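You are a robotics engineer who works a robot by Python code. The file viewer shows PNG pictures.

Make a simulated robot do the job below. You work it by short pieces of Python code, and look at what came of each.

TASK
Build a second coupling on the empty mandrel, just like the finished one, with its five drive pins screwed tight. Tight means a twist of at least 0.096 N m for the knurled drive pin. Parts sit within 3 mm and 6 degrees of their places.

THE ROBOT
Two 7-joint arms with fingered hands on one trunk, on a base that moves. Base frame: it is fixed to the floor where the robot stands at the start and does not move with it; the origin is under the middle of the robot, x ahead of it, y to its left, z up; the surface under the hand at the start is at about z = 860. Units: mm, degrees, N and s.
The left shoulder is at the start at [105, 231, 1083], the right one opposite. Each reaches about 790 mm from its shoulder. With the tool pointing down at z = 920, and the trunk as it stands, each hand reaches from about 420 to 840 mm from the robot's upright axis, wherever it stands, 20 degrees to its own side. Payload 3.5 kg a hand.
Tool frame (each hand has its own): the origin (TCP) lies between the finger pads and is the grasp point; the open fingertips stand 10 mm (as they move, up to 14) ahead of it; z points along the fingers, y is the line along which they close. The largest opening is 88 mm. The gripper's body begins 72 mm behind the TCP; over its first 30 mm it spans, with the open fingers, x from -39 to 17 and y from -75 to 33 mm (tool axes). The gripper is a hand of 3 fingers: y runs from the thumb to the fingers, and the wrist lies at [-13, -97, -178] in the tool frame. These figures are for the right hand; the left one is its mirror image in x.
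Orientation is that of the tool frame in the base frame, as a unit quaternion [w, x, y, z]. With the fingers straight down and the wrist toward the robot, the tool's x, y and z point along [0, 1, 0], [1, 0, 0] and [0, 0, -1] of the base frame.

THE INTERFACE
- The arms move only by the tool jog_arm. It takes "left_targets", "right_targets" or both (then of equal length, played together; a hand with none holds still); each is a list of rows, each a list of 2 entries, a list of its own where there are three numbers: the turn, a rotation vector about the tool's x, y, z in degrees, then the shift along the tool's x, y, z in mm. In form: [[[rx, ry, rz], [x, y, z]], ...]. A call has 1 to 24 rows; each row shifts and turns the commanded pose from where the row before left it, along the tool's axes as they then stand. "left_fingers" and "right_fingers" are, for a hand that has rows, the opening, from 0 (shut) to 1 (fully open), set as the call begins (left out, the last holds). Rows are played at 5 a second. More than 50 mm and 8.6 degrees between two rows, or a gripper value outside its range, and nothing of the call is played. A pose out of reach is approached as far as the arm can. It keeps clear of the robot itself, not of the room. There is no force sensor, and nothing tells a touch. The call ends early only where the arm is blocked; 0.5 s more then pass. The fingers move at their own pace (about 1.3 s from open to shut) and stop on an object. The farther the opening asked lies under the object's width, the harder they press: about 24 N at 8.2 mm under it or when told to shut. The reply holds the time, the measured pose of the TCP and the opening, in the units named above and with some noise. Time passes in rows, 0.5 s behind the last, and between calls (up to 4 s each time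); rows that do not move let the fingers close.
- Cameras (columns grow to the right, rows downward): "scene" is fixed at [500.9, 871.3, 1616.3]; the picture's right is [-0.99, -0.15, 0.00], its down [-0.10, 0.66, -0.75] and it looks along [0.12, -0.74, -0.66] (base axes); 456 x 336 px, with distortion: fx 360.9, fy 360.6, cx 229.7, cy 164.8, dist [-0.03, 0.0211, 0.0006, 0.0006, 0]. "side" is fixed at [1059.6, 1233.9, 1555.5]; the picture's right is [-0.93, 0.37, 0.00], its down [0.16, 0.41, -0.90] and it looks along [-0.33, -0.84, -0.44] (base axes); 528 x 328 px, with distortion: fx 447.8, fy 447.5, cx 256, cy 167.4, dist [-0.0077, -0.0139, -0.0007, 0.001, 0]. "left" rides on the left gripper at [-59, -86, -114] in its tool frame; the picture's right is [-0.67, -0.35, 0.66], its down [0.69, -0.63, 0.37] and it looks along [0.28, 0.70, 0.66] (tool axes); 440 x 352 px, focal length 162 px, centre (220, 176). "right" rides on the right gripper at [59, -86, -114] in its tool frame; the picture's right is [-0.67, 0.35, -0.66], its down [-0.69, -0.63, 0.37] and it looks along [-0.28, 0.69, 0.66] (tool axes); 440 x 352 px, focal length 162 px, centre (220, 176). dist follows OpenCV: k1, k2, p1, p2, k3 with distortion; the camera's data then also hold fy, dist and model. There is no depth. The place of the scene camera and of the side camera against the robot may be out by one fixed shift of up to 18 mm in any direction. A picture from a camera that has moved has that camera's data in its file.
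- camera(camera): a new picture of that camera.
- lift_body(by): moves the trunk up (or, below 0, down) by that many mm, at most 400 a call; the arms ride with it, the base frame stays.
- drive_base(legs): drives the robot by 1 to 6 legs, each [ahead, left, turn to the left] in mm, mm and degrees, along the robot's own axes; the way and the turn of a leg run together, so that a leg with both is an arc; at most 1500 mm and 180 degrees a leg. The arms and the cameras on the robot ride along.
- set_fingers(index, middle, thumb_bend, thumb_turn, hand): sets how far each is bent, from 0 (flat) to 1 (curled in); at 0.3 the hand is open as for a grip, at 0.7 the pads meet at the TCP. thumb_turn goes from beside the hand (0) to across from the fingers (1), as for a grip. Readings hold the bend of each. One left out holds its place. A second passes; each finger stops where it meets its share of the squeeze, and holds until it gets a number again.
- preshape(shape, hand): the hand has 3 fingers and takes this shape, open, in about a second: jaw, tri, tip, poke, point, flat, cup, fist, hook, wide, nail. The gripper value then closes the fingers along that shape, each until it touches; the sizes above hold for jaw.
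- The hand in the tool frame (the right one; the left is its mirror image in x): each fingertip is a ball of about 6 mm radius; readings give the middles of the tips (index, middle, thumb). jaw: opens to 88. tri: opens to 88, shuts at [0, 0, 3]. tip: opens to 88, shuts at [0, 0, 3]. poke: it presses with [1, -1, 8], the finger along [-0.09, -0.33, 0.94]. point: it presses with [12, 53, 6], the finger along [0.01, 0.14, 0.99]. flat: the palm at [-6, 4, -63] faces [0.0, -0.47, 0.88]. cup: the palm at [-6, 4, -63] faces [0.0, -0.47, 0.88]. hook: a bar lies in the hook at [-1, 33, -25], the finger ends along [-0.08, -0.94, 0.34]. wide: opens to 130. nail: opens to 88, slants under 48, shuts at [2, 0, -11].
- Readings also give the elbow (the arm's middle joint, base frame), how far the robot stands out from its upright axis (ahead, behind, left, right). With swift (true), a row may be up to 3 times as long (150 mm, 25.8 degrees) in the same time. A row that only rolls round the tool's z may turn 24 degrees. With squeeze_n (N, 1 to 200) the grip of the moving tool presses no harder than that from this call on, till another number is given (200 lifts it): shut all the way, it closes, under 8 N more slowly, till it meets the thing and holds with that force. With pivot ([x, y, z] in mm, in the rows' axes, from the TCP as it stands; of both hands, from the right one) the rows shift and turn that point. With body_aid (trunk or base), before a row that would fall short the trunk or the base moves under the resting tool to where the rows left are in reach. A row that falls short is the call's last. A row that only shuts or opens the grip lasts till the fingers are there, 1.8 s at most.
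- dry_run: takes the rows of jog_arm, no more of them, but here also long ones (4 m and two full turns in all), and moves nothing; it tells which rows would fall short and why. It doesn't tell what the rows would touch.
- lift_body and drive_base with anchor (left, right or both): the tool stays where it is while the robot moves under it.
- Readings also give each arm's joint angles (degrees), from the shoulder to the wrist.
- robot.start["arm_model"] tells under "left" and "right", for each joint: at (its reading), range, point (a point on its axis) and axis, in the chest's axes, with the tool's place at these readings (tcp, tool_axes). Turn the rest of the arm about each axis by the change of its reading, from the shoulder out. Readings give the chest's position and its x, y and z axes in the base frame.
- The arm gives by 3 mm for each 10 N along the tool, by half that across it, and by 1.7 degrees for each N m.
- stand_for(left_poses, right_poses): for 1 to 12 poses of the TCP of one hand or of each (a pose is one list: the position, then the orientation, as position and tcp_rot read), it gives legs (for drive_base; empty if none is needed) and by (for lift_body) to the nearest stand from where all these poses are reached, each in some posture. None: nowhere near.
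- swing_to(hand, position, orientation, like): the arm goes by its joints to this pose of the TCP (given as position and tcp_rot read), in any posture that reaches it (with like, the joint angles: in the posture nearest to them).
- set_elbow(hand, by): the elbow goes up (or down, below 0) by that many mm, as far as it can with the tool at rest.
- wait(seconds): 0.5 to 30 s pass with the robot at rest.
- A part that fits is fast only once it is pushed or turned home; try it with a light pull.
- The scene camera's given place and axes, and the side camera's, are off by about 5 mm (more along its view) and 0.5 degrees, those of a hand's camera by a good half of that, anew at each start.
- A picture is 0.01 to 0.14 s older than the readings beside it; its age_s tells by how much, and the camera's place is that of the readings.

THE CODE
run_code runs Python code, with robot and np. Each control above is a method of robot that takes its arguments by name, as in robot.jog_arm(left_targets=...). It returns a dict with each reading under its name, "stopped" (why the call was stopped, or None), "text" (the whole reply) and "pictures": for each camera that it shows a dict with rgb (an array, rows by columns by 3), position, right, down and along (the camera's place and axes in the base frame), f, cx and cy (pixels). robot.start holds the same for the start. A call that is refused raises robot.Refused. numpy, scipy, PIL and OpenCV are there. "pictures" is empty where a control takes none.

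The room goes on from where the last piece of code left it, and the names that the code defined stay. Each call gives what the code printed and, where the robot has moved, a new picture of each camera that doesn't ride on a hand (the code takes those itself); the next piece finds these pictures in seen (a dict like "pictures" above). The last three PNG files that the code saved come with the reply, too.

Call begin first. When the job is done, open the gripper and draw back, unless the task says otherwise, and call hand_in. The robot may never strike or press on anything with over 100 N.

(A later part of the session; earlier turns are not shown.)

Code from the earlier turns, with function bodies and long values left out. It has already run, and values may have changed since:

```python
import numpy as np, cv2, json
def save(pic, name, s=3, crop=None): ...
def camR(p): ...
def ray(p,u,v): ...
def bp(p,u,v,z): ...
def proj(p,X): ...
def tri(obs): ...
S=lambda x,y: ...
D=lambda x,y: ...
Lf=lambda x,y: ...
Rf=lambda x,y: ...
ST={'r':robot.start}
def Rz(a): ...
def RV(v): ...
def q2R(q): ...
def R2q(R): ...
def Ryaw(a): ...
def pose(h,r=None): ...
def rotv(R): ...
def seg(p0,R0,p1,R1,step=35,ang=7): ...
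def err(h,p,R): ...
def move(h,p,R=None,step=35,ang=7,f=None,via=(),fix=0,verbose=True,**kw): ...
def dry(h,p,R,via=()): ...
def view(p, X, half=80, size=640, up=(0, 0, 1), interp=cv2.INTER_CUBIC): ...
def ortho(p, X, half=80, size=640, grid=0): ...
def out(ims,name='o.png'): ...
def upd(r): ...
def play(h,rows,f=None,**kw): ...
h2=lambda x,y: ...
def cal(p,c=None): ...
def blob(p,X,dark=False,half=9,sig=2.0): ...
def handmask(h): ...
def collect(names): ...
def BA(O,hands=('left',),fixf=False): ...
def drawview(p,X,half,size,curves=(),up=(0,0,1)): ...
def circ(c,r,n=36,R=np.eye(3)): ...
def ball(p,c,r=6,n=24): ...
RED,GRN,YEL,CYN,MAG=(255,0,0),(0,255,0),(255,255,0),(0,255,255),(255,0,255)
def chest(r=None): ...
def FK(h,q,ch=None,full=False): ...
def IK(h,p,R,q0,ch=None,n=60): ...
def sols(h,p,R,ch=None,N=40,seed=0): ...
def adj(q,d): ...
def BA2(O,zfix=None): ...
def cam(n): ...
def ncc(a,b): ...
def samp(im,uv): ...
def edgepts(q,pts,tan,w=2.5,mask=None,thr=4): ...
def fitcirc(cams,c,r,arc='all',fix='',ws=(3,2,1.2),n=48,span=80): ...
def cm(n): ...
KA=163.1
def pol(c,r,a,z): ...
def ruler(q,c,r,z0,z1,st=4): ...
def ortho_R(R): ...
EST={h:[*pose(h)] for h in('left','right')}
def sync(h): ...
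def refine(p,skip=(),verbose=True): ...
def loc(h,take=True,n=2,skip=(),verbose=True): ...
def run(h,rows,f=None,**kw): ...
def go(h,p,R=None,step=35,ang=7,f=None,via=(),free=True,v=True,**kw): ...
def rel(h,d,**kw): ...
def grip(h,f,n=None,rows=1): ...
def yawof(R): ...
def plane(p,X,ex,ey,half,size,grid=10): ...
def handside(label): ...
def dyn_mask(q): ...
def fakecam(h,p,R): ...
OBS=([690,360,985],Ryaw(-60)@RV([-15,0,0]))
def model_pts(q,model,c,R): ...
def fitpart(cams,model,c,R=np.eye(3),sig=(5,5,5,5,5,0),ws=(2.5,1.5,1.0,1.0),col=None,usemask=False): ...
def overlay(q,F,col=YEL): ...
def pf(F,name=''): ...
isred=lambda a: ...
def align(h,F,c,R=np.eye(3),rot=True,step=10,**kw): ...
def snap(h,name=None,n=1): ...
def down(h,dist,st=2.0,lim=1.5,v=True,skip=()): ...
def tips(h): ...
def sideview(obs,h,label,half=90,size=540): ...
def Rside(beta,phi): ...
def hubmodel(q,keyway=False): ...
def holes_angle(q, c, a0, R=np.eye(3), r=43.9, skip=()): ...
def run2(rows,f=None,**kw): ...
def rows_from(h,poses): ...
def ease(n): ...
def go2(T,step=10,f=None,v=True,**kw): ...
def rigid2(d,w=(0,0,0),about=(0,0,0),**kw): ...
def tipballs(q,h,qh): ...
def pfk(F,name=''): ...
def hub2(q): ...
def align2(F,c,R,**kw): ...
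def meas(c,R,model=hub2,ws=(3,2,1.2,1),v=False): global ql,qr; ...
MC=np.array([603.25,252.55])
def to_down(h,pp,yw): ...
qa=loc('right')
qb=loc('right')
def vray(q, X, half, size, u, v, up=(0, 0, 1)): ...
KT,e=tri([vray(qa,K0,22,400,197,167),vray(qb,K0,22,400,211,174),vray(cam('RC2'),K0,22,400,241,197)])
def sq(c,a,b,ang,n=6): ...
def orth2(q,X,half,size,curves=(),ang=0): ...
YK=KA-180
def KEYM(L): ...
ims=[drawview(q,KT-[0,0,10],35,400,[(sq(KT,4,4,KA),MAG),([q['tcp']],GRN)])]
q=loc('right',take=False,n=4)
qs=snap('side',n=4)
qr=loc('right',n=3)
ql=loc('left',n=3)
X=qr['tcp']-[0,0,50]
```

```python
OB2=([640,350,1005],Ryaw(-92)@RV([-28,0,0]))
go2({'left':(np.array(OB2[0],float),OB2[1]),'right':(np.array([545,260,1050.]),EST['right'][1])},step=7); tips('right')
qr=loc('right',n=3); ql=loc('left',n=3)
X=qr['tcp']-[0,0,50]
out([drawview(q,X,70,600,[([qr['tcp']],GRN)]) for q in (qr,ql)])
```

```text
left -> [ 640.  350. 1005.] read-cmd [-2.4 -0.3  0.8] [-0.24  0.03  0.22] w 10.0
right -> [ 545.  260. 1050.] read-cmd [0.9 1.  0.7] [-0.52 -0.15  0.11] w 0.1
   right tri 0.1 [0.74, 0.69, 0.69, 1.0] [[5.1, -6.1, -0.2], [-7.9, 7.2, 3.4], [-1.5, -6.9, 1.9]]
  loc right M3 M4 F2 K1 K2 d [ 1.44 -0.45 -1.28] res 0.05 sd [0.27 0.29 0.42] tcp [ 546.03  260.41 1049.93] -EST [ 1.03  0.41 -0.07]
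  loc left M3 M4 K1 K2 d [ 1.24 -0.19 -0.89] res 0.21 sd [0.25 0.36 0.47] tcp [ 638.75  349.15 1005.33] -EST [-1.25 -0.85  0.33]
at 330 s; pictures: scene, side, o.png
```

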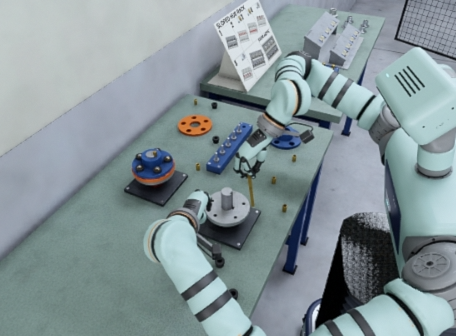

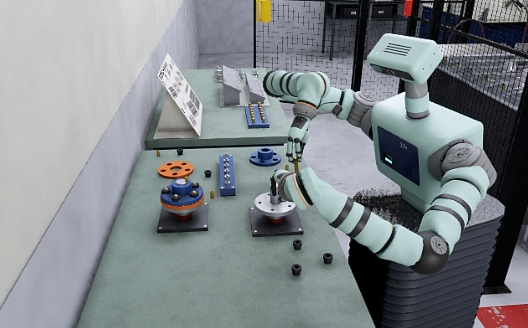

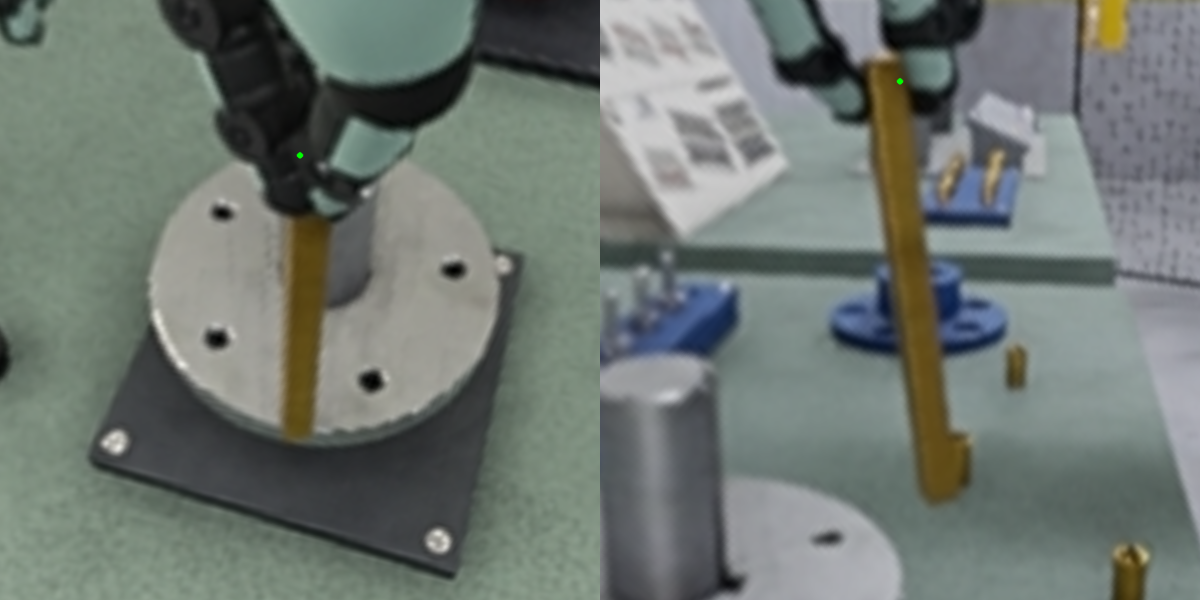

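```python
_old_model_pts=model_pts
def model_pts(q,model,c,R):
    m2=[]; dv=R.T@(q['position']-c)
    for m in model:
        if m['t']!='b': m2.append(m); continue
        a=m['a']; C4=np.array([[a,a],[-a,a],[-a,-a],[a,-a]]); d=dv[:2]/np.linalg.norm(dv[:2]); lat=C4@np.array([-d[1],d[0]]); near=np.argmax(C4@d)
        idx=[lat.argmax(),lat.argmin()]
        for i in idx: m2.append(dict(t='l',a=[*C4[i],m['z0']],b=[*C4[i],m['z1']],ds=m.get('ds',2)))
        if m.get('bottom'):
            for i in idx:
                if i!=near and np.abs(C4[i]-C4[near]).sum()<2.5*a: m2.append(dict(t='l',a=[*C4[i],m['zb']],b=[*C4[near],m['zb']],ds=1.0))
    return _old_model_pts(q,m2,c,R)
Xv=qr['tcp']-[0,0,50]
B,e=tri([vray(qr,Xv,70,600,298,432),vray(ql,Xv,70,600,337,493)]); print(B,e)
# direction from the two picture lines
def plane_n(o1,o2): 
    return np.cross(ray(*o1)[1],ray(*o2)[1])
n1=plane_n(vray(qr,Xv,70,600,298,432),vray(qr,Xv,70,600,310,230)); n2=plane_n(vray(ql,Xv,70,600,337,493),vray(ql,Xv,70,600,292,120))
ax=np.cross(n1,n2); ax/=np.linalg.norm(ax); ax*=np.sign(ax[2]); print(ax)
def Rfrom(ax,ang):
    w=np.cross([0,0,1],ax); s=np.linalg.norm(w); return RV(w/max(s,1e-9)*np.degrees(np.arcsin(s)))@Rz(ang)
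isbrass=lambda a:(a[:,0]>1.5*a[:,2])&(a[:,1]>1.25*a[:,2])&(a[:,0]>a[:,1])
KEYM=[dict(t='b',a=3.9,z0=0,z1=88,zb=0.3,bottom=True)]
for ang in range(0,90,15):
    F=fitpart([qr,ql],KEYM,B,Rfrom(ax,ang),sig=(5,5,3,5,5,0),col=lambda a,b:isbrass(a)^isbrass(b)); pfk(F,str(ang))
out([drawview(q,B+ax*15,22,500,[]) for q in (qr,ql)]+[drawview(ql,B+ax*100,22,500,[])])
```

```text
[535.64 260.32 948.89] [1.0, 1.0]
[ 0.12 -0.03  0.99]
0 c [536.1  260.88 948.78] tilt [1.82 7.49] ang 0.11 n [97, 96] res 0.16
15 c [535.59 260.11 948.39] tilt [2.26 7.63] ang 15.27 n [55, 94] res 0.16
30 c [534.72 259.69 948.51] tilt [2.38 8.84] ang 30.38 n [49, 74] res 0.16
45 c [535.38 262.76 950.03] tilt [5.53 8.12] ang 45.36 n [51, 87] res 0.28
60 c [535.37 259.84 948.29] tilt [2.47 7.85] ang 60.15 n [47, 96] res 0.18
75 c [535.98 261.   948.67] tilt [2.97 7.32] ang 75.0 n [77, 95] res 0.23
at 330 s; pictures: o.png
```

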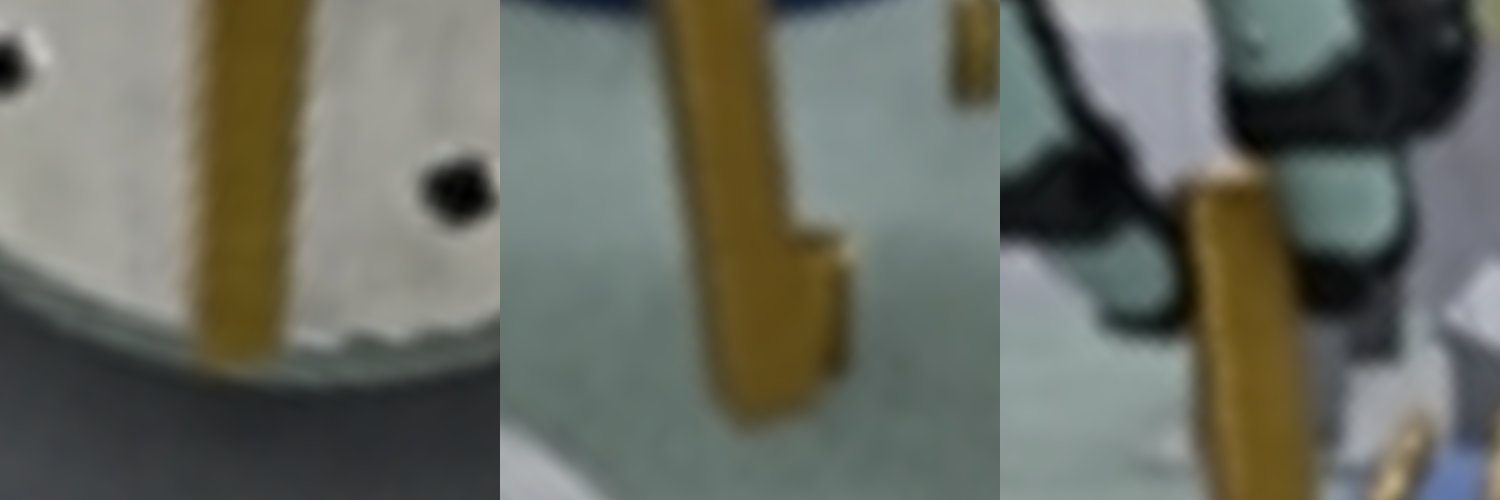

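```python
def fitkey(B,R,ws=(2.5,1.5,1,1),z0=0,z1=85,sig=(5,5,3,5,5,10),bottom=True):
    F=fitpart([qr,ql],[dict(t='b',a=3.95,z0=z0,z1=z1,zb=0.3,bottom=bottom)],B,R,sig=sig,ws=ws,col=lambda a,b:isbrass(a)^isbrass(b)); pfk(F,'key'); return F
F=fitkey([536.1,260.88,948.78],Rfrom(np.array([.13,-.032,.991]),0))
align('right',F,pol(MC,32,KA,950),Rz(YK),step=12,ang=4); tips('right')
qr=loc('right',n=3); ql=loc('left',n=3)
F=fitkey(pol(MC,32,KA,950),Rz(YK),ws=(4,2.5,1.5,1,1))
out([drawview(q,F['c']+[0,0,35],60,600,[overlay(q,F,CYN)]) for q in (qr,ql)])
```

```text
key c [536.12 260.92 948.82] tilt [1.9  7.47] ang -0.97 n [94, 92] res 0.17
right -> [ 570.03  265.5  1051.51] read-cmd [-1.43  0.6   1.89] [-0.   -0.18  0.1 ] w 0.1
   right tri 0.1 [0.74, 0.69, 0.69, 1.0] [[5.1, -6.1, -0.2], [-7.9, 7.2, 3.4], [-0.7, -6.6, 1.6]]
  loc right M3 M4 K1 K2 d [ 0.56 -0.47 -0.26] res 0.09 sd [0.26 0.26 0.39] tcp [ 570.22  265.76 1052.47] -EST [0.19 0.26 0.96]
  loc left M3 M4 K1 K2 d [ 1.09 -0.1  -0.74] res 0.14 sd [0.25 0.36 0.47] tcp [ 638.99  348.73 1005.08] -EST [ 0.1  -0.6  -0.15]
key c [573.45 263.26 950.48] tilt [ 0.38 -0.5 ] ang -17.49 n [96, 89] res 0.21
at 332 s; pictures: scene, side, o.png
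```

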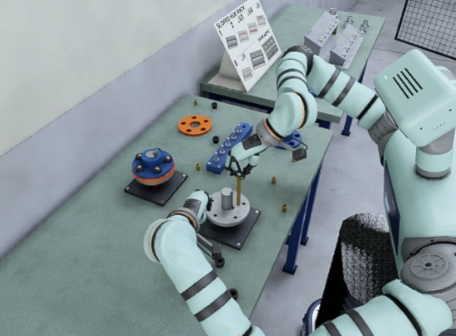

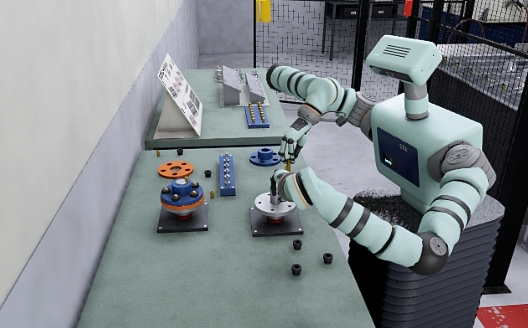

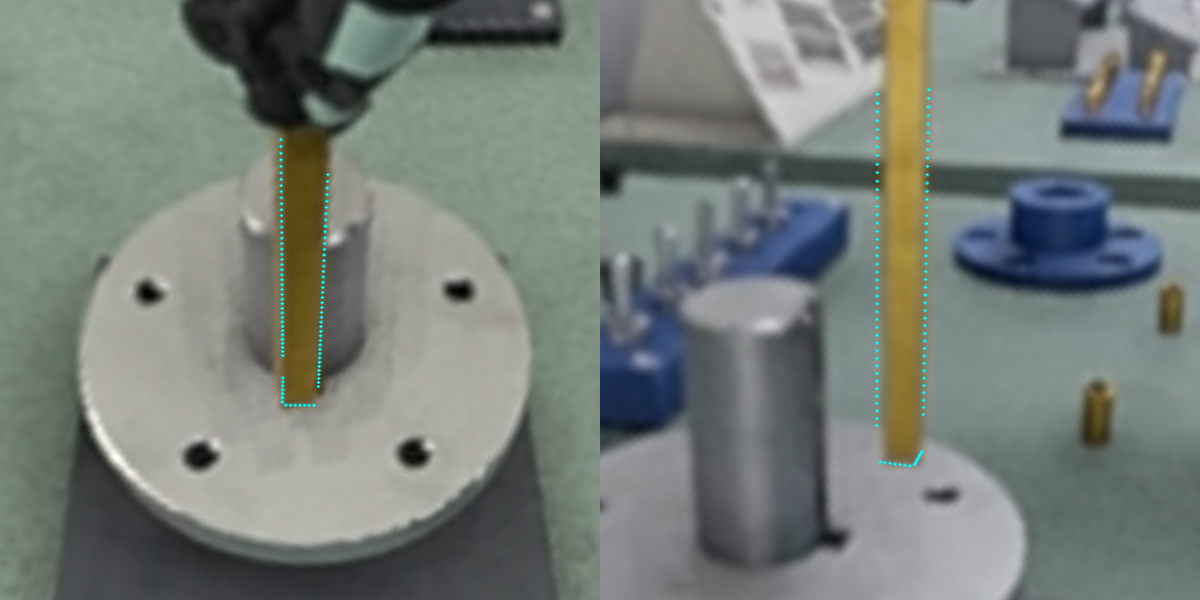

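```python
def width(q,c,R,z0=5,z1=80,score=lambda a:(a[...,0]-a[...,2])/(a.sum(-1)+10)):
    ax=R[:,2]; d=q['position']-c; lat=np.cross(ax,d); lat/=np.linalg.norm(lat); s=np.arange(-10,10.01,0.1); W=[]
    for z in np.arange(z0,z1,1.0):
        G=c+z*ax+s[:,None]*lat; pr=samp(q['rgb'],proj(q,G)); pr=(pr/255)**2.2
        fg=pr[(np.abs(s)<2.0)].mean(0); e=[]
        for sg in(-1,1):
            bg=pr[(sg*s>7.2)&(sg*s<8.5)].mean(0); v=fg-bg; al=((pr-bg)@v)/(v@v); m=(sg*s>=2)&(sg*s<7.2)
            e.append(2+np.clip(al[m],-.2,1.2).sum()*0.1)
        W.append([z,e[0]+e[1],(e[1]-e[0])/2])
    W=np.array(W); dl=R.T@d
    return np.median(W[:,1]),np.percentile(W[:,1],[25,75]),np.median(W[:,2]),np.degrees(np.arctan2(d[1],d[0]))
print('right',width(qr,F['c'],F['R'],5,60),'left',width(ql,F['c'],F['R']))
# reference: key in the rack, faces at -16.9
for q in (qa,qb,cam('RC1'),cam('RC0')):
    w=width(q,KT-[0,0,70],Rz(YK),5,55); o=np.radians(w[3]-YK); print(w,'expected',8*(abs(np.cos(o))+abs(np.sin(o))))
out([drawview(qr,F['c']+[0,0,5],15,450,[]),drawview(ql,F['c']+[0,0,5],15,450,[]),drawview(ql,F['c']+[0,0,100],15,450,[])])
```

```text
right (np.float64(9.3366060256958), array([9.12, 9.45]), np.float64(0.03995943069458008), np.float64(162.8123980038386)) left (np.float64(8.439275741577148), array([8.09, 8.55]), np.float64(0.37996387481689453), np.float64(87.4934194484794))
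(np.float64(10.731687545776367), array([10.63, 10.84]), np.float64(0.07734203338623047), np.float64(127.28535099249079)) expected 11.168634061418409
(np.float64(9.51785945892334), array([ 9.26, 10.01]), np.float64(0.2645825147628784), np.float64(148.8281988702953)) expected 9.725273974880233
(np.float64(8.562232494354248), array([8.37, 8.96]), np.float64(-0.21268939971923828), np.float64(171.03629041897958)) expected 9.02795282773095
(np.float64(8.811161518096924), array([8.68, 9.2 ]), np.float64(0.30830419063568115), np.float64(153.19847949480948)) expected 9.25648004846989
at 332 s; pictures: o.png
```

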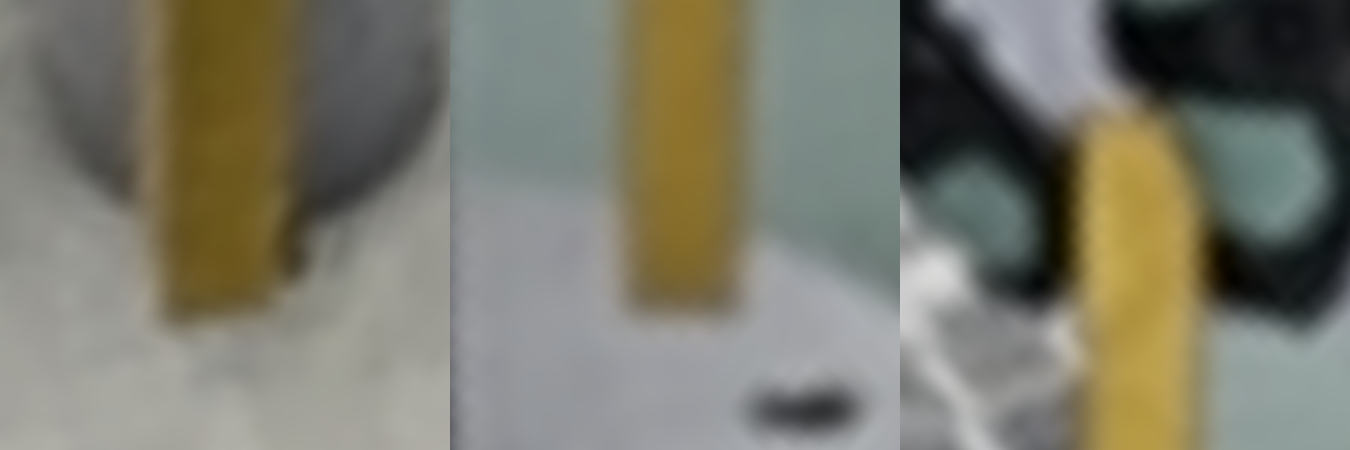

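```python
F=fitkey(F['c'],Rfrom(F['R'][:,2],-3),sig=(5,5,3,5,5,0))
align('right',F,pol(MC,26,KA,942),Rz(YK),step=12,ang=4); tips('right')
qr=loc('right',n=3); ql=loc('left',n=3)
F=fitkey(pol(MC,26,KA,942),Rz(YK),sig=(5,5,3,5,5,0),ws=(3,2,1.5,1,1))
for q in (qr,ql):
    w=width(q,F['c'],F['R'],5,60 if q is qr else 85); o=np.radians(w[3]-YK); print(w,'expected',8*(abs(np.cos(o))+abs(np.sin(o))))
print('key rel',Rz(-KA)@(F['c']-[*MC,0]))
slot=sq(pol(MC,15,KA,927),4.3,4.3,KA)
out([drawview(q,F['c']+[0,0,5],35,600,[overlay(q,F,CYN),(slot,RED)]) for q in (qr,ql)])
```

```text
key c [572.96 264.58 951.2 ] tilt [ 0.59 -0.5 ] ang -3.0 n [70, 93] res 0.15
right -> [ 577.08  262.67 1043.05] read-cmd [-1.38  0.53  1.85] [-0.24 -0.25  0.08] w 0.1
   right tri 0.1 [0.73, 0.68, 0.69, 1.0] [[5.1, -6.1, -0.2], [-4.4, 6.6, 4.8], [-1.2, -7.7, 2.4]]
  loc right M3 M4 F1 K2 d [ 0.56 -0.58 -0.7 ] res 0.08 sd [0.23 0.25 0.39] tcp [ 576.46  262.08 1042.21] -EST [-0.62 -0.59 -0.84]
  loc left M3 M4 K1 K2 d [ 1.08 -0.11 -0.75] res 0.16 sd [0.25 0.37 0.47] tcp [ 638.99  348.91 1005.1 ] -EST [ 0.01  0.05 -0.02]
key c [578.96 265.63 941.31] tilt [ 3.33 -0.85] ang -16.9 n [93, 94] res 0.16
(np.float64(10.72183609008789), array([10.5, 11.1]), np.float64(0.5982711315155029), np.float64(150.97723196419736)) expected 9.501655656181285
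(np.float64(7.817705154418945), array([7.33, 8.5 ]), np.float64(-0.20494860410690308), np.float64(88.89631096099)) expected 9.875630526113632
key rel [ 27.05  -5.45 941.31]
at 334 s; pictures: scene, side, o.png
```

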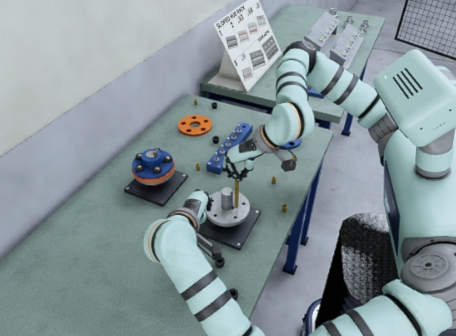

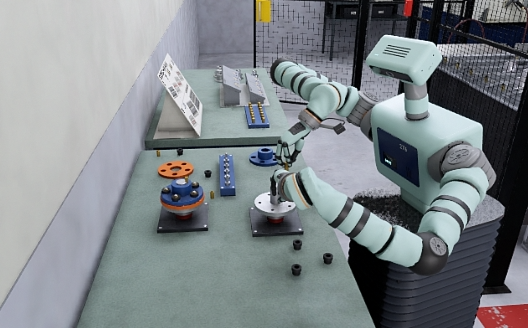

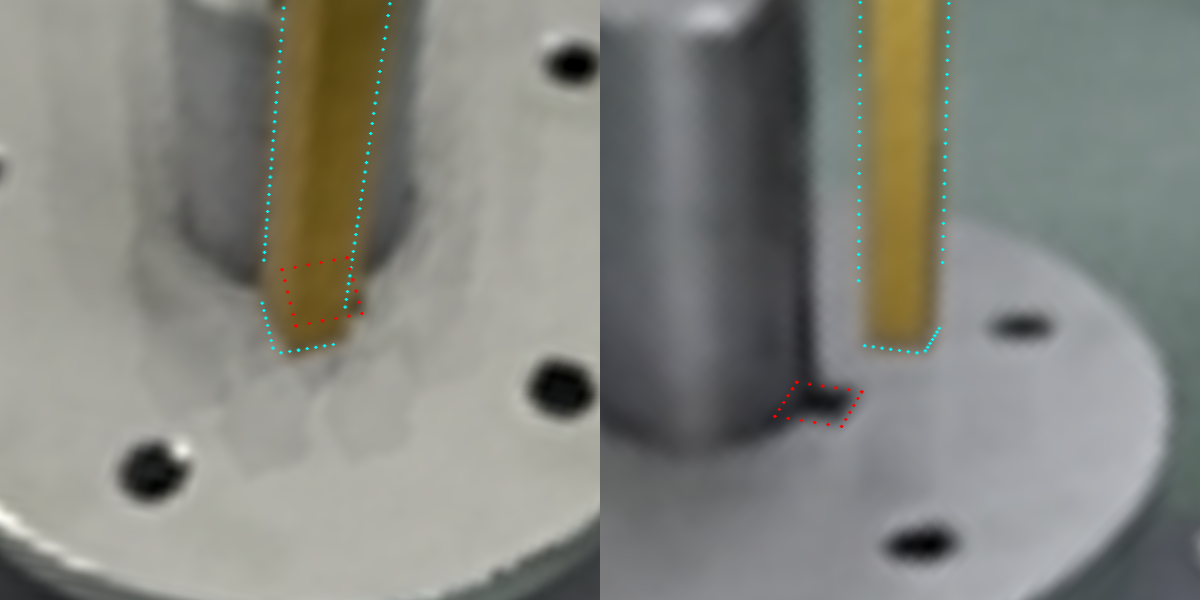

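```python
def keymeas(B,R,z0=5):
    global qr,ql
    qr=loc('right',n=3,verbose=False,take=False); ql=loc('left',n=3,verbose=False)
    a0=np.degrees(np.arctan2(R[1,0],R[0,0])); F=fitpart([qr,ql],[dict(t='b',a=3.95,z0=0,z1=85,zb=0.3,bottom=True)],B,R,sig=(5,5,3,5,5,0),ws=(4,2.5,1.5,1),col=lambda a,b:isbrass(a)^isbrass(b))
    W=[width(q,F['c'],F['R'],z0,60 if q is qr else 85) for q in (qr,ql)]
    A=np.arange(YK-30,YK+30,0.5); cost=sum((w[0]+0.2-8*(np.abs(np.cos(np.radians(w[3]-A)))+np.abs(np.sin(np.radians(w[3]-A)))))**2 for w in W)
    a=A[cost.argmin()]; print('  widths',[(round(w[0],2),round(w[3],1)) for w in W],'twist',a,round(cost.min(),2))
    F=fitpart([qr,ql],F['model'],F['c'],Rfrom(F['R'][:,2],a),sig=(5,5,3,5,5,0),ws=(1.5,1,1),col=lambda a,b:isbrass(a)^isbrass(b)); pfk(F,'key'); print('  key rel',Rz(-KA)@(F['c']-[*MC,0]))
    return F
F=keymeas(F['c'],F['R'])
align('right',F,pol(MC,24,KA,940),Rz(YK),step=12,ang=5); tips('right')
F=keymeas(pol(MC,24,KA,940),Rz(YK))
out([drawview(q,F['c']+[0,0,5],35,500,[overlay(q,F,CYN),(slot,RED)]) for q in (qr,ql)]+[drawview(ql,qr['tcp'],35,500,[])])
```

```text
widths [(np.float64(10.71), np.float64(151.0)), (np.float64(7.76), np.float64(88.9))] twist -0.9000000000000057 0.01
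key c [578.73 264.83 940.92] tilt [ 2.21 -0.92] ang -0.91 n [97, 96] res 0.17
  key rel [ 27.03  -4.62 940.92]
right -> [ 580.07  260.89 1041.54] read-cmd [-0.27  0.71  1.06] [ 0.09  0.24 -0.22] w 0.1
   right tri 0.1 [0.73, 0.69, 0.69, 1.0] [[4.6, -4.9, 1.0], [-6.7, 5.9, 4.3], [0.3, -7.4, 1.9]]
  widths [(np.float64(9.37), np.float64(131.2)), (np.float64(10.5), np.float64(89.6))] twist -34.400000000000006 0.19
key c [581.66 260.83 940.78] tilt [ 2.12 -0.65] ang -34.4 n [90, 92] res 0.17
  key rel [ 23.07  -1.65 940.78]
at 335 s; pictures: scene, side, o.png
```

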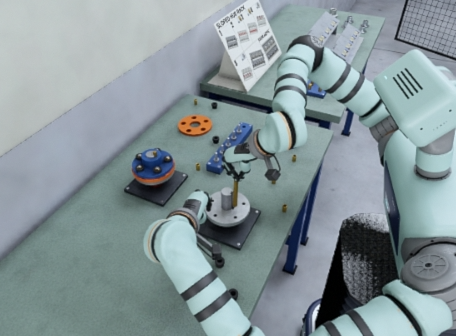

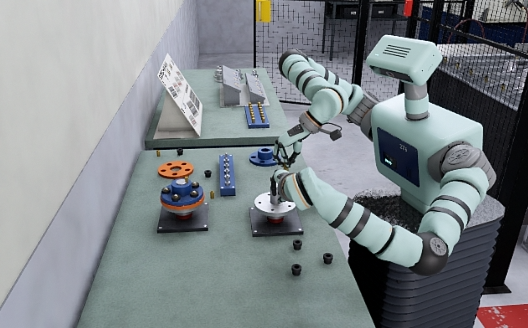

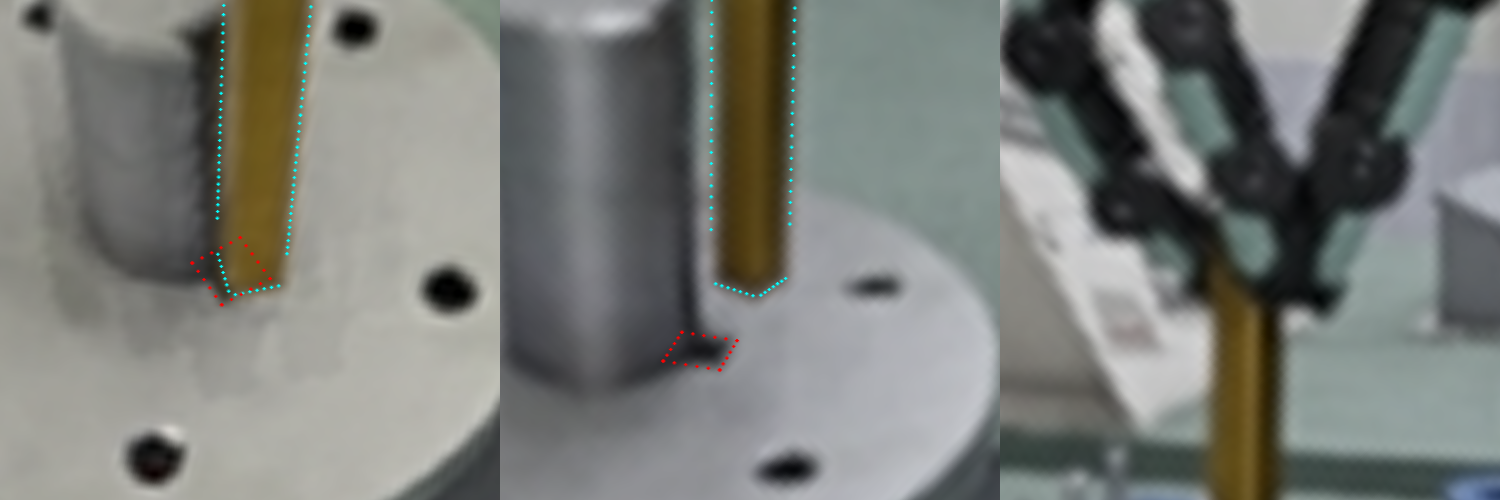

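```python
go('left',[650,430,1030],EST['left'][1])
upd(robot.preshape(shape='tip',hand='left')); tips('left')
grip('left',22/88,rows=3); tips('left')
ql=loc('left',verbose=False); ims=[drawview(ql,ql['tcp'],60,450,[(ball(ql,ql['tcp']+ql['R']@np.array(t)),RED) for t in ST['r']['left_fingertips']])]
grip('left',8/88,rows=3); tips('left')
ql=loc('left',verbose=False); ims+=[drawview(ql,ql['tcp'],60,450,[(ball(ql,ql['tcp']+ql['R']@np.array(t)),RED) for t in ST['r']['left_fingertips']])]
tips('right'); out(ims)
```

```text
left -> [ 650.  430. 1030.] read-cmd [0.7 1.2 0.8] [-0.13  0.05  0.09] w 10.0
   left tip 80.0 [0.32, 0.91, 0.35, 0.98] [[-0.6, 46.8, 3.5], [8.2, -3.9, -37.3], [0.2, -48.6, 1.7]]
  grip left 19.9 [[-0.8, 17.0, 3.8], [7.1, -2.9, -40.5], [0.2, -17.3, 3.1]]
   left tip 19.9 [0.6, 0.93, 0.61, 1.0] [[-0.8, 17.0, 3.8], [7.1, -2.9, -40.5], [0.2, -17.3, 3.1]]
  grip left 9.7 [[-1.0, 8.7, 3.4], [7.1, -2.9, -40.5], [0.0, -9.0, 2.3]]
   left tip 9.7 [0.68, 0.93, 0.66, 1.0] [[-1.0, 8.7, 3.4], [7.1, -2.9, -40.5], [0.0, -9.0, 2.3]]
   right tri 0.1 [0.73, 0.69, 0.69, 1.0] [[4.6, -4.9, 1.0], [-6.7, 5.9, 4.3], [0.3, -7.4, 1.9]]
at 341 s; pictures: scene, side, o.png
```

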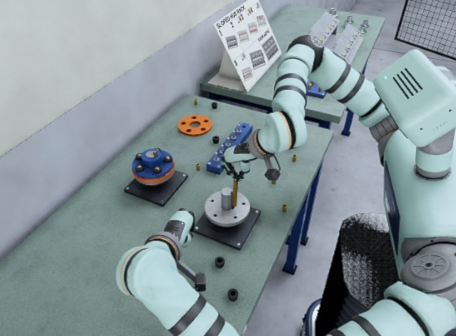

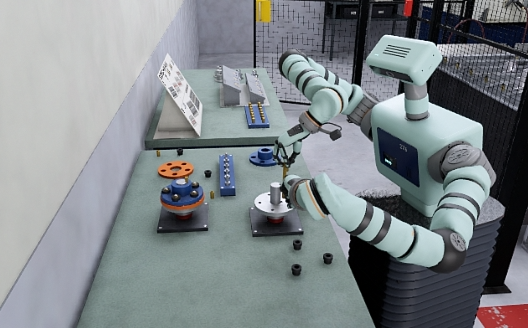

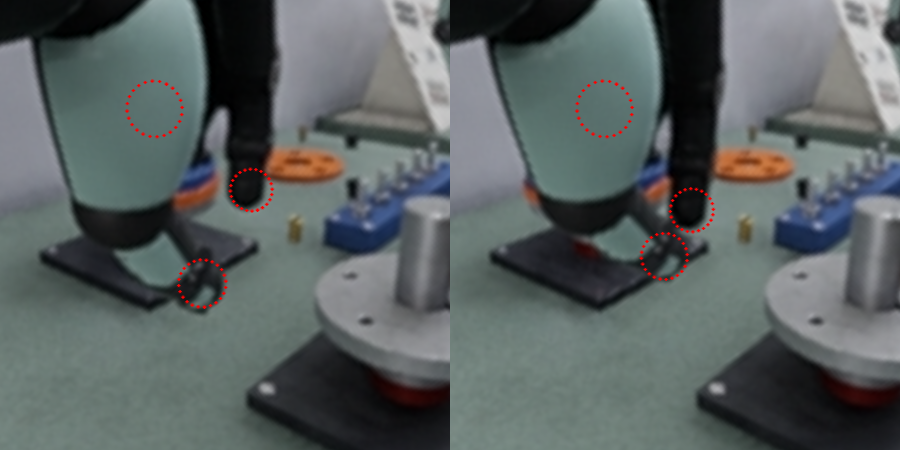

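```python
def Rlean(yaw,th): return Ryaw(yaw)@RV([0,th,0])
KP=np.array([560,268,938.])
dR=Rz(92)@Rfrom(F['R'][:,2],0).T
pR=KP+dR@(EST['right'][0]-F['c']); RR_=dR@EST['right'][1]
print(yawof(RR_),pR,dry('right',pR,RR_).split('\n')[0])
RLk=Rlean(YK,-65)
pL=KP+[0,0,68]-RLk[:,2]*3
print(dry('left',pL,RLk,via=[(pL+40*Rz(YK)[:,1],RLk)]).split('\n')[0])
go('right',pR,RR_,step=10,ang=5); tips('right')
r=go('left',pL+45*Rz(YK)[:,1],RLk,via=[(pL+110*Rz(YK)[:,1]+[0,0,10],RLk)],f=30/88); print(r['left_elbow'],r['left_joint angles'])
qr=loc('right',n=3); ql=loc('left',n=3)
out([drawview(q,KP+[0,0,60],70,600,[([KP,KP+[0,0,108]],GRN)]) for q in (qr,ql)])
```

```text
81.92680513599223 [ 556.24  267.43 1038.7 ] every row is in reach
every row is in reach
right -> [ 556.24  267.43 1038.7 ] read-cmd [0.46 0.47 1.1 ] [ 0.01  0.33 -0.14] w 0.1
   right tri 0.1 [0.72, 0.71, 0.7, 1.0] [[6.6, -4.8, 1.4], [-10.7, 3.4, 3.0], [0.9, -5.9, 2.2]]
left -> [ 573.87  313.66 1007.27] read-cmd [ 0.73  0.84 -2.67] [-0.01 -0.39 -0.21] w 31.6
[372.8, 743.8, 1055.2] [73.1, 73.7, -52.3, 121.1, 104.9, -26.8, 71.3]
  loc right M2 M3 M4 F1 d [ 0.71  0.5  -0.69] res 0.18 sd [0.25 0.25 0.39] tcp [ 556.24  267.1  1039.81] -EST [ 0.   -0.33  1.1 ]
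  loc left M4 K1 K2 d [1.3  1.24 0.02] res 0.06 sd [0.25 0.27 0.51] tcp [ 574.83  314.17 1005.97] -EST [ 0.7   0.21 -0.37]
at 349 s; pictures: scene, side, o.png
```

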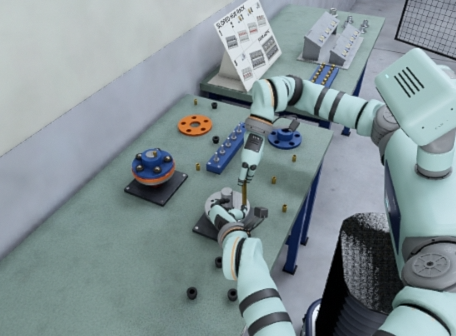

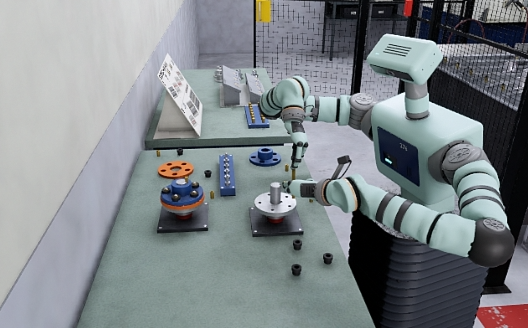

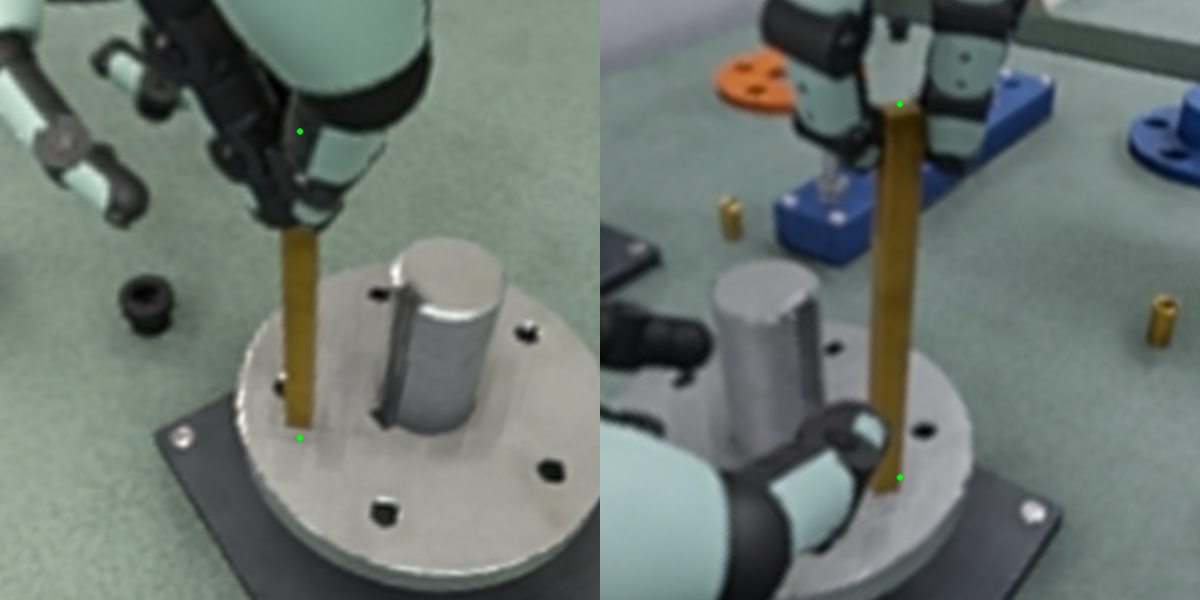

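```python
Xv=KP+[0,0,60]
B,e=tri([vray(qr,Xv,70,600,299,423),vray(ql,Xv,70,600,284,486)]); print(B,e)
n1=plane_n(vray(qr,Xv,70,600,299,423),vray(qr,Xv,70,600,300,240)); n2=plane_n(vray(ql,Xv,70,600,284,486),vray(ql,Xv,70,600,303,120))
ax=np.cross(n1,n2); ax/=np.linalg.norm(ax); ax*=np.sign(ax[2]); print(ax)
def keymeas(B,R,zr=(5,60),zl=(5,85),A=None,snapit=True):
    global qr,ql
    if snapit: qr=loc('right',n=3,verbose=False,take=False); ql=loc('left',n=3,verbose=False,take=False)
    colf=lambda a,b:isbrass(a)^isbrass(b)
    F=fitpart([qr,ql],[dict(t='b',a=3.95,z0=0,z1=95,zb=0.3,bottom=True)],B,R,sig=(5,5,3,5,5,0),ws=(4,2.5,1.5,1),col=colf)
    W=[width(qr,F['c'],F['R'],*zr),width(ql,F['c'],F['R'],*zl)]
    A=np.arange(YK-45,YK+45,0.5) if A is None else A; cost=sum((w[0]+0.2-8*(np.abs(np.cos(np.radians(w[3]-A)))+np.abs(np.sin(np.radians(w[3]-A)))))**2 for w in W)
    a=A[cost.argmin()]; print('  widths',[(round(w[0],2),round(w[3],1)) for w in W],'twist',a,round(cost.min(),2))
    F=fitpart([qr,ql],F['model'],F['c'],Rfrom(F['R'][:,2],a),sig=(5,5,3,5,5,0),ws=(1.5,1,1),col=colf); pfk(F,'key'); print('  key rel',Rz(-KA)@(F['c']-[*MC,0]))
    return F
F=keymeas(B,Rfrom(ax,-40),zl=(40,85),snapit=False)
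out([drawview(q,KP+[0,0,50],55,500,[overlay(q,F,CYN)]) for q in (qr,ql)])
```

```text
[563.62 271.59 937.25] [0.37, 0.37]
[-0.04 -0.04  1.  ]
  widths [(np.float64(8.66), np.float64(-139.5)), (np.float64(10.01), np.float64(110.0))] twist -53.900000000000006 0.16
key c [564.16 272.03 938.54] tilt [ 2.59 -2.24] ang -53.89 n [99, 88] res 0.17
  key rel [ 43.06  -7.28 938.54]
at 349 s; pictures: o.png
```

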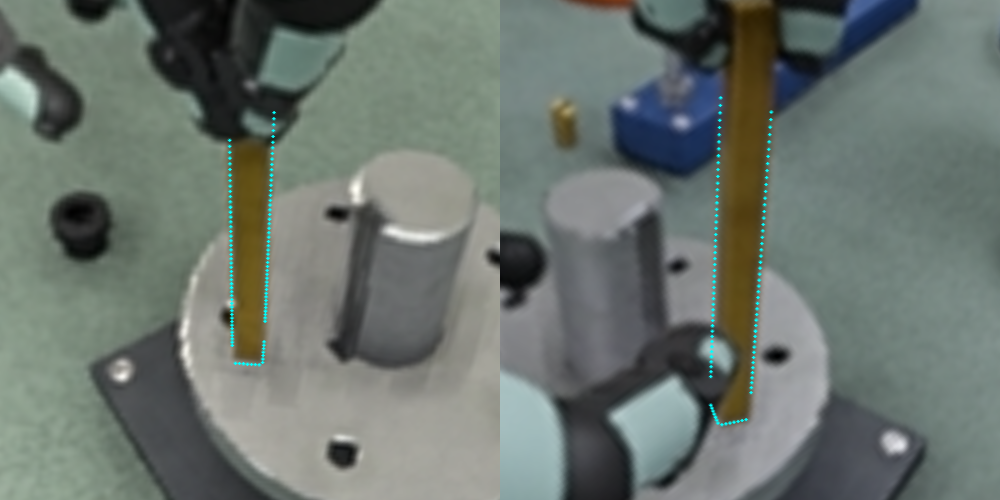

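```python
PS=-48
RLk=Rlean(PS,-65); kp=F['c']+70*F['R'][:,2]; pL=kp-RLk[:,2]*3; lat=Rz(PS)[:,1]
print(dry('left',pL,RLk,via=[(pL+25*lat,RLk)]).split('\n')[0])
go('left',pL+20*lat,RLk,step=15); tips('right')
ql=loc('left',n=2)
go('left',pL,RLk,step=7); tips('right')
F=keymeas(F['c'],F['R'],zr=(5,50),zl=(5,45),A=np.arange(-90,0,.5))
print('key at pinch height in left tool',ql['R'].T@(F['c']+70*F['R'][:,2]-ql['tcp']),ql['nlm'])
out([drawview(q,kp,45,500,[overlay(q,F,CYN)]+[(ball(q,ql['tcp']+ql['R']@np.array(t)),RED) for t in ST['r']['left_fingertips'][::2]]) for q in (qr,ql)])
```

```text
every row is in reach
left -> [ 578.32  284.07 1009.68] read-cmd [0.28 1.33 0.12] [-0.22  0.05  0.25] w 31.6
   right tri 0.1 [0.72, 0.69, 0.69, 1.0] [[6.6, -4.8, 1.4], [-6.8, 5.9, 4.2], [1.6, -5.9, 2.1]]
  loc left M4 d [ 0.98 -0.13 -0.02] res 0.04 sd [0.26 0.32 0.76] tcp [ 577.92  285.71 1009.56] -EST [-0.4   1.65 -0.12]
left -> [ 563.45  270.69 1009.68] read-cmd [-0.35  0.01  0.72] [-0.22  0.05  0.25] w 31.6
   right tri 0.1 [0.72, 0.69, 0.7, 1.0] [[6.6, -4.8, 1.4], [-8.1, 6.4, 4.7], [0.7, -5.7, 2.5]]
  widths [(np.float64(8.74), np.float64(-139.9)), (np.float64(4.76), np.float64(88.7))] twist -1.0 14.94
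key c [558.96 268.96 938.81] tilt [ 3.37 -0.84] ang -1.05 n [48, 32] res 0.2
  key rel [ 47.15  -2.83 938.81]
key at pinch height in left tool [-1.84  0.35  8.27] 1
at 352 s; pictures: scene, side, o.png
```

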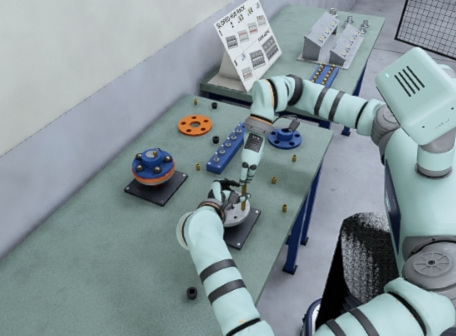

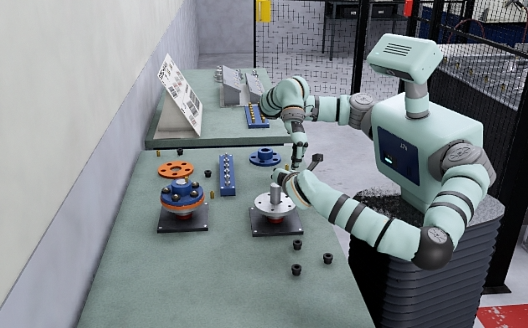

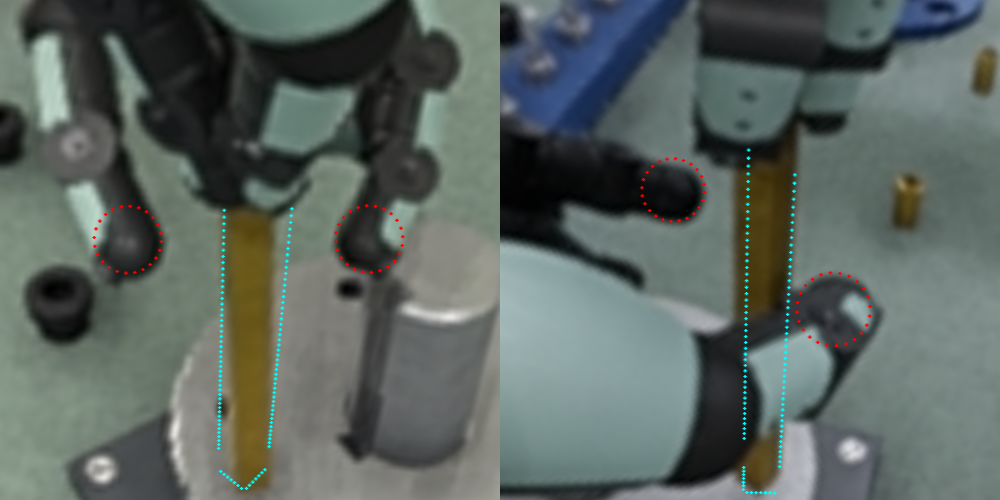

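```python
rel('left',-2.0*lat)
grip('left',0.0,12,rows=1); grip('left',0.0,rows=2); tips('right')
qr=loc('right',n=3,verbose=False,take=False); ql=loc('left',n=3,verbose=False,take=False)
out([drawview(q,kp,45,500,[(ball(q,ql['tcp']+ql['R']@np.array(t)),RED) for t in ST['r']['left_fingertips'][::2]]) for q in (qr,ql)])
```

```text
left -> [ 561.97  269.35 1009.68] read-cmd [ 0.83 -0.15  0.52] [-0.22  0.05  0.25] w 31.6
  grip left 4.3 [[-2.3, 6.1, 2.7], [6.9, -3.0, -44.0], [0.3, -9.5, 1.3]]
  grip left 3.9 [[-5.8, 5.3, 2.6], [6.4, -2.3, -50.4], [0.8, -9.3, 2.5]]
   right tri 0.1 [0.71, 0.73, 0.73, 1.0] [[6.7, -2.8, 2.2], [-7.3, -2.0, 0.2], [0.0, -0.9, 1.0]]
at 356 s; pictures: scene, side, o.png
```

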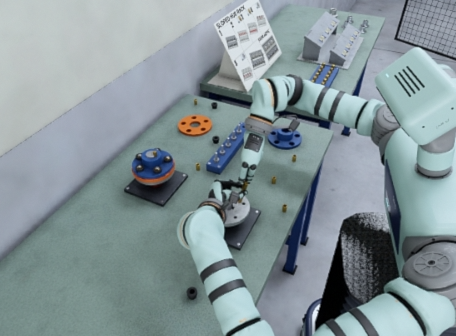

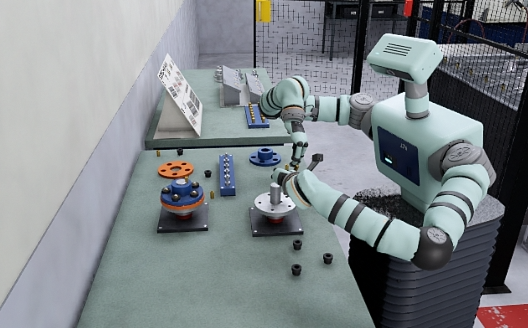

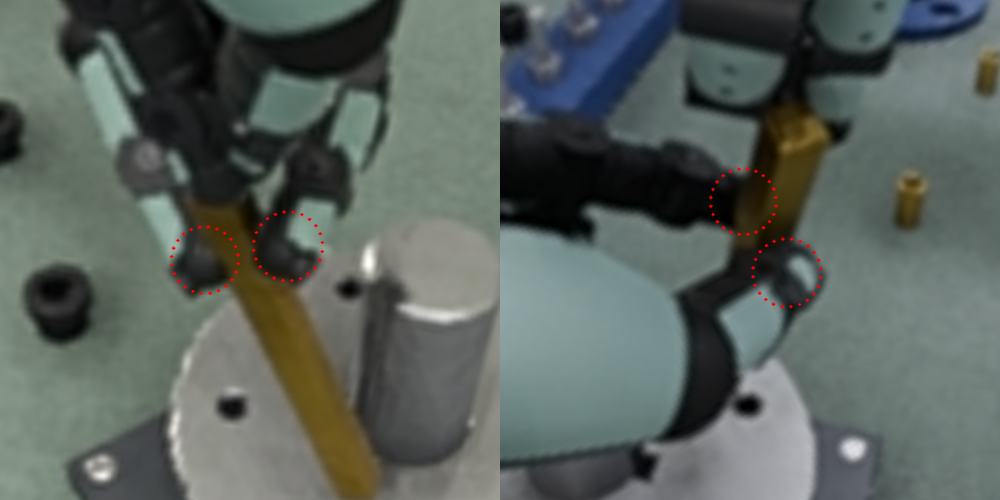

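```python
qs=snap('side',n=3); qc=snap('scene',n=3)
Xv=np.array([575,255,970.])
out([drawview(qr,Xv,75,520,[]),drawview(ql,Xv,75,520,[]),drawview(qc,Xv,75,520,[])])
```

```text
at 356 s; pictures: o.png
```

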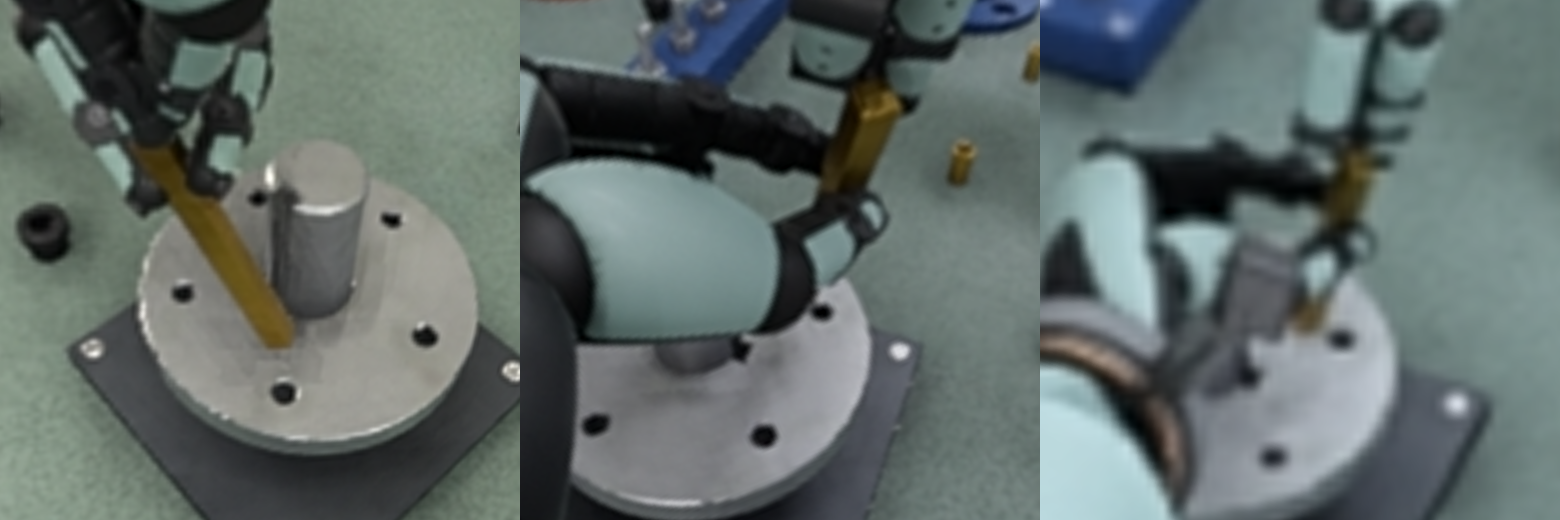

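```python
grip('left',0.0,4,rows=2)
qr=loc('right',n=2,verbose=False,take=False); ims=[drawview(qr,Xv,75,450,[])]
rel('right',[0,-12,15],step=8); tips('left')
qr=loc('right',n=2,verbose=False,take=False); ims+=[drawview(qr,Xv,75,450,[])]
out(ims)
```

```text
grip left 4.4 [[-0.5, 4.7, 3.2], [7.2, -2.3, -48.7], [1.1, -10.6, 2.1]]
right -> [ 556.24  255.14 1054.54] read-cmd [ 0.66 -1.34  0.16] [-0.03 -0.04 -0.19] w 0.1
   left tip 4.6 [0.68, 0.99, 0.67, 1.0] [[-0.5, 7.1, 3.6], [6.6, -3.0, -47.4], [-2.0, -10.2, 1.7]]
at 358 s; pictures: scene, side, o.png
```

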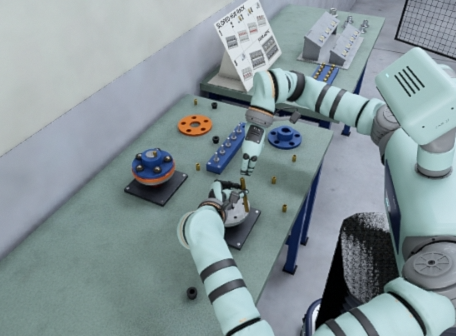

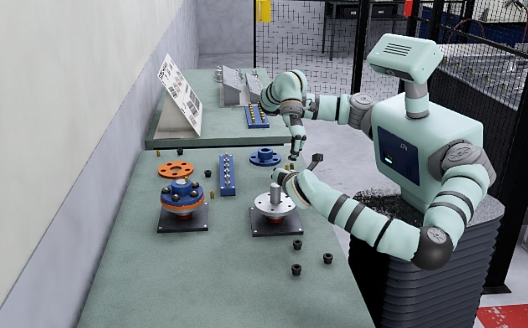

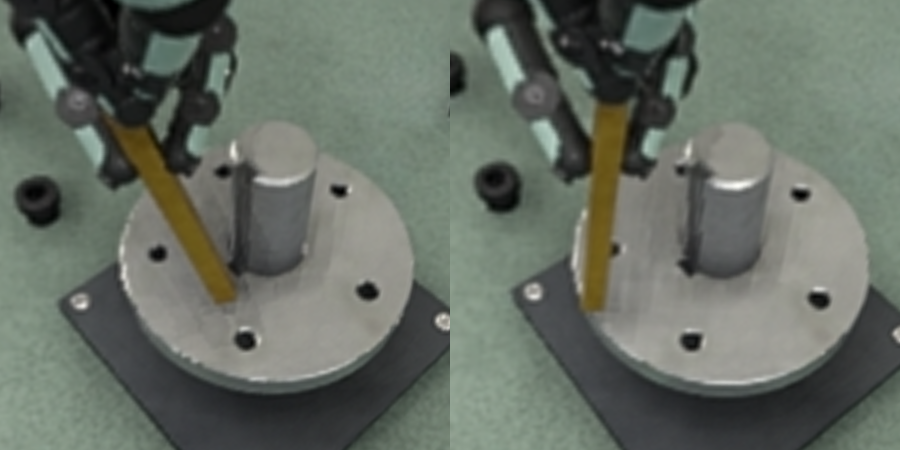

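```python
go('right',[580,140,985],Ryaw(45),via=[([556,200,1060],Ryaw(70)),([575,145,1040],Ryaw(45))],step=20); tips('left')
qr=loc('right',n=3); ql=loc('left',n=3,take=False)
Xv=np.array([562,270,985.])
out([drawview(qr,Xv,70,600,[]),drawview(ql,Xv,70,600,[])])
```

```text
right -> [580. 140. 985.] read-cmd [-0.4  0.6  0.9] [ 0.04  0.11 -0.03] w 0.1
   left tip 4.6 [0.68, 0.99, 0.66, 1.0] [[-1.2, 6.6, 2.9], [6.6, -3.0, -47.4], [-0.3, -10.0, 1.9]]
  loc right M2 M3 M4 K1 K2 d [ 0.41 -0.18 -0.07] res 0.1 sd [0.2  0.21 0.23] tcp [580.61 140.36 984.43] -EST [ 0.75  0.15 -0.89]
  loc left M4 d [-0.33 -0.05  0.01] res 0.01 sd [0.26 0.28 0.78] tcp [ 562.42  268.61 1010.53] -EST [ 0.45 -0.73  0.85]
at 362 s; pictures: scene, side, o.png
```

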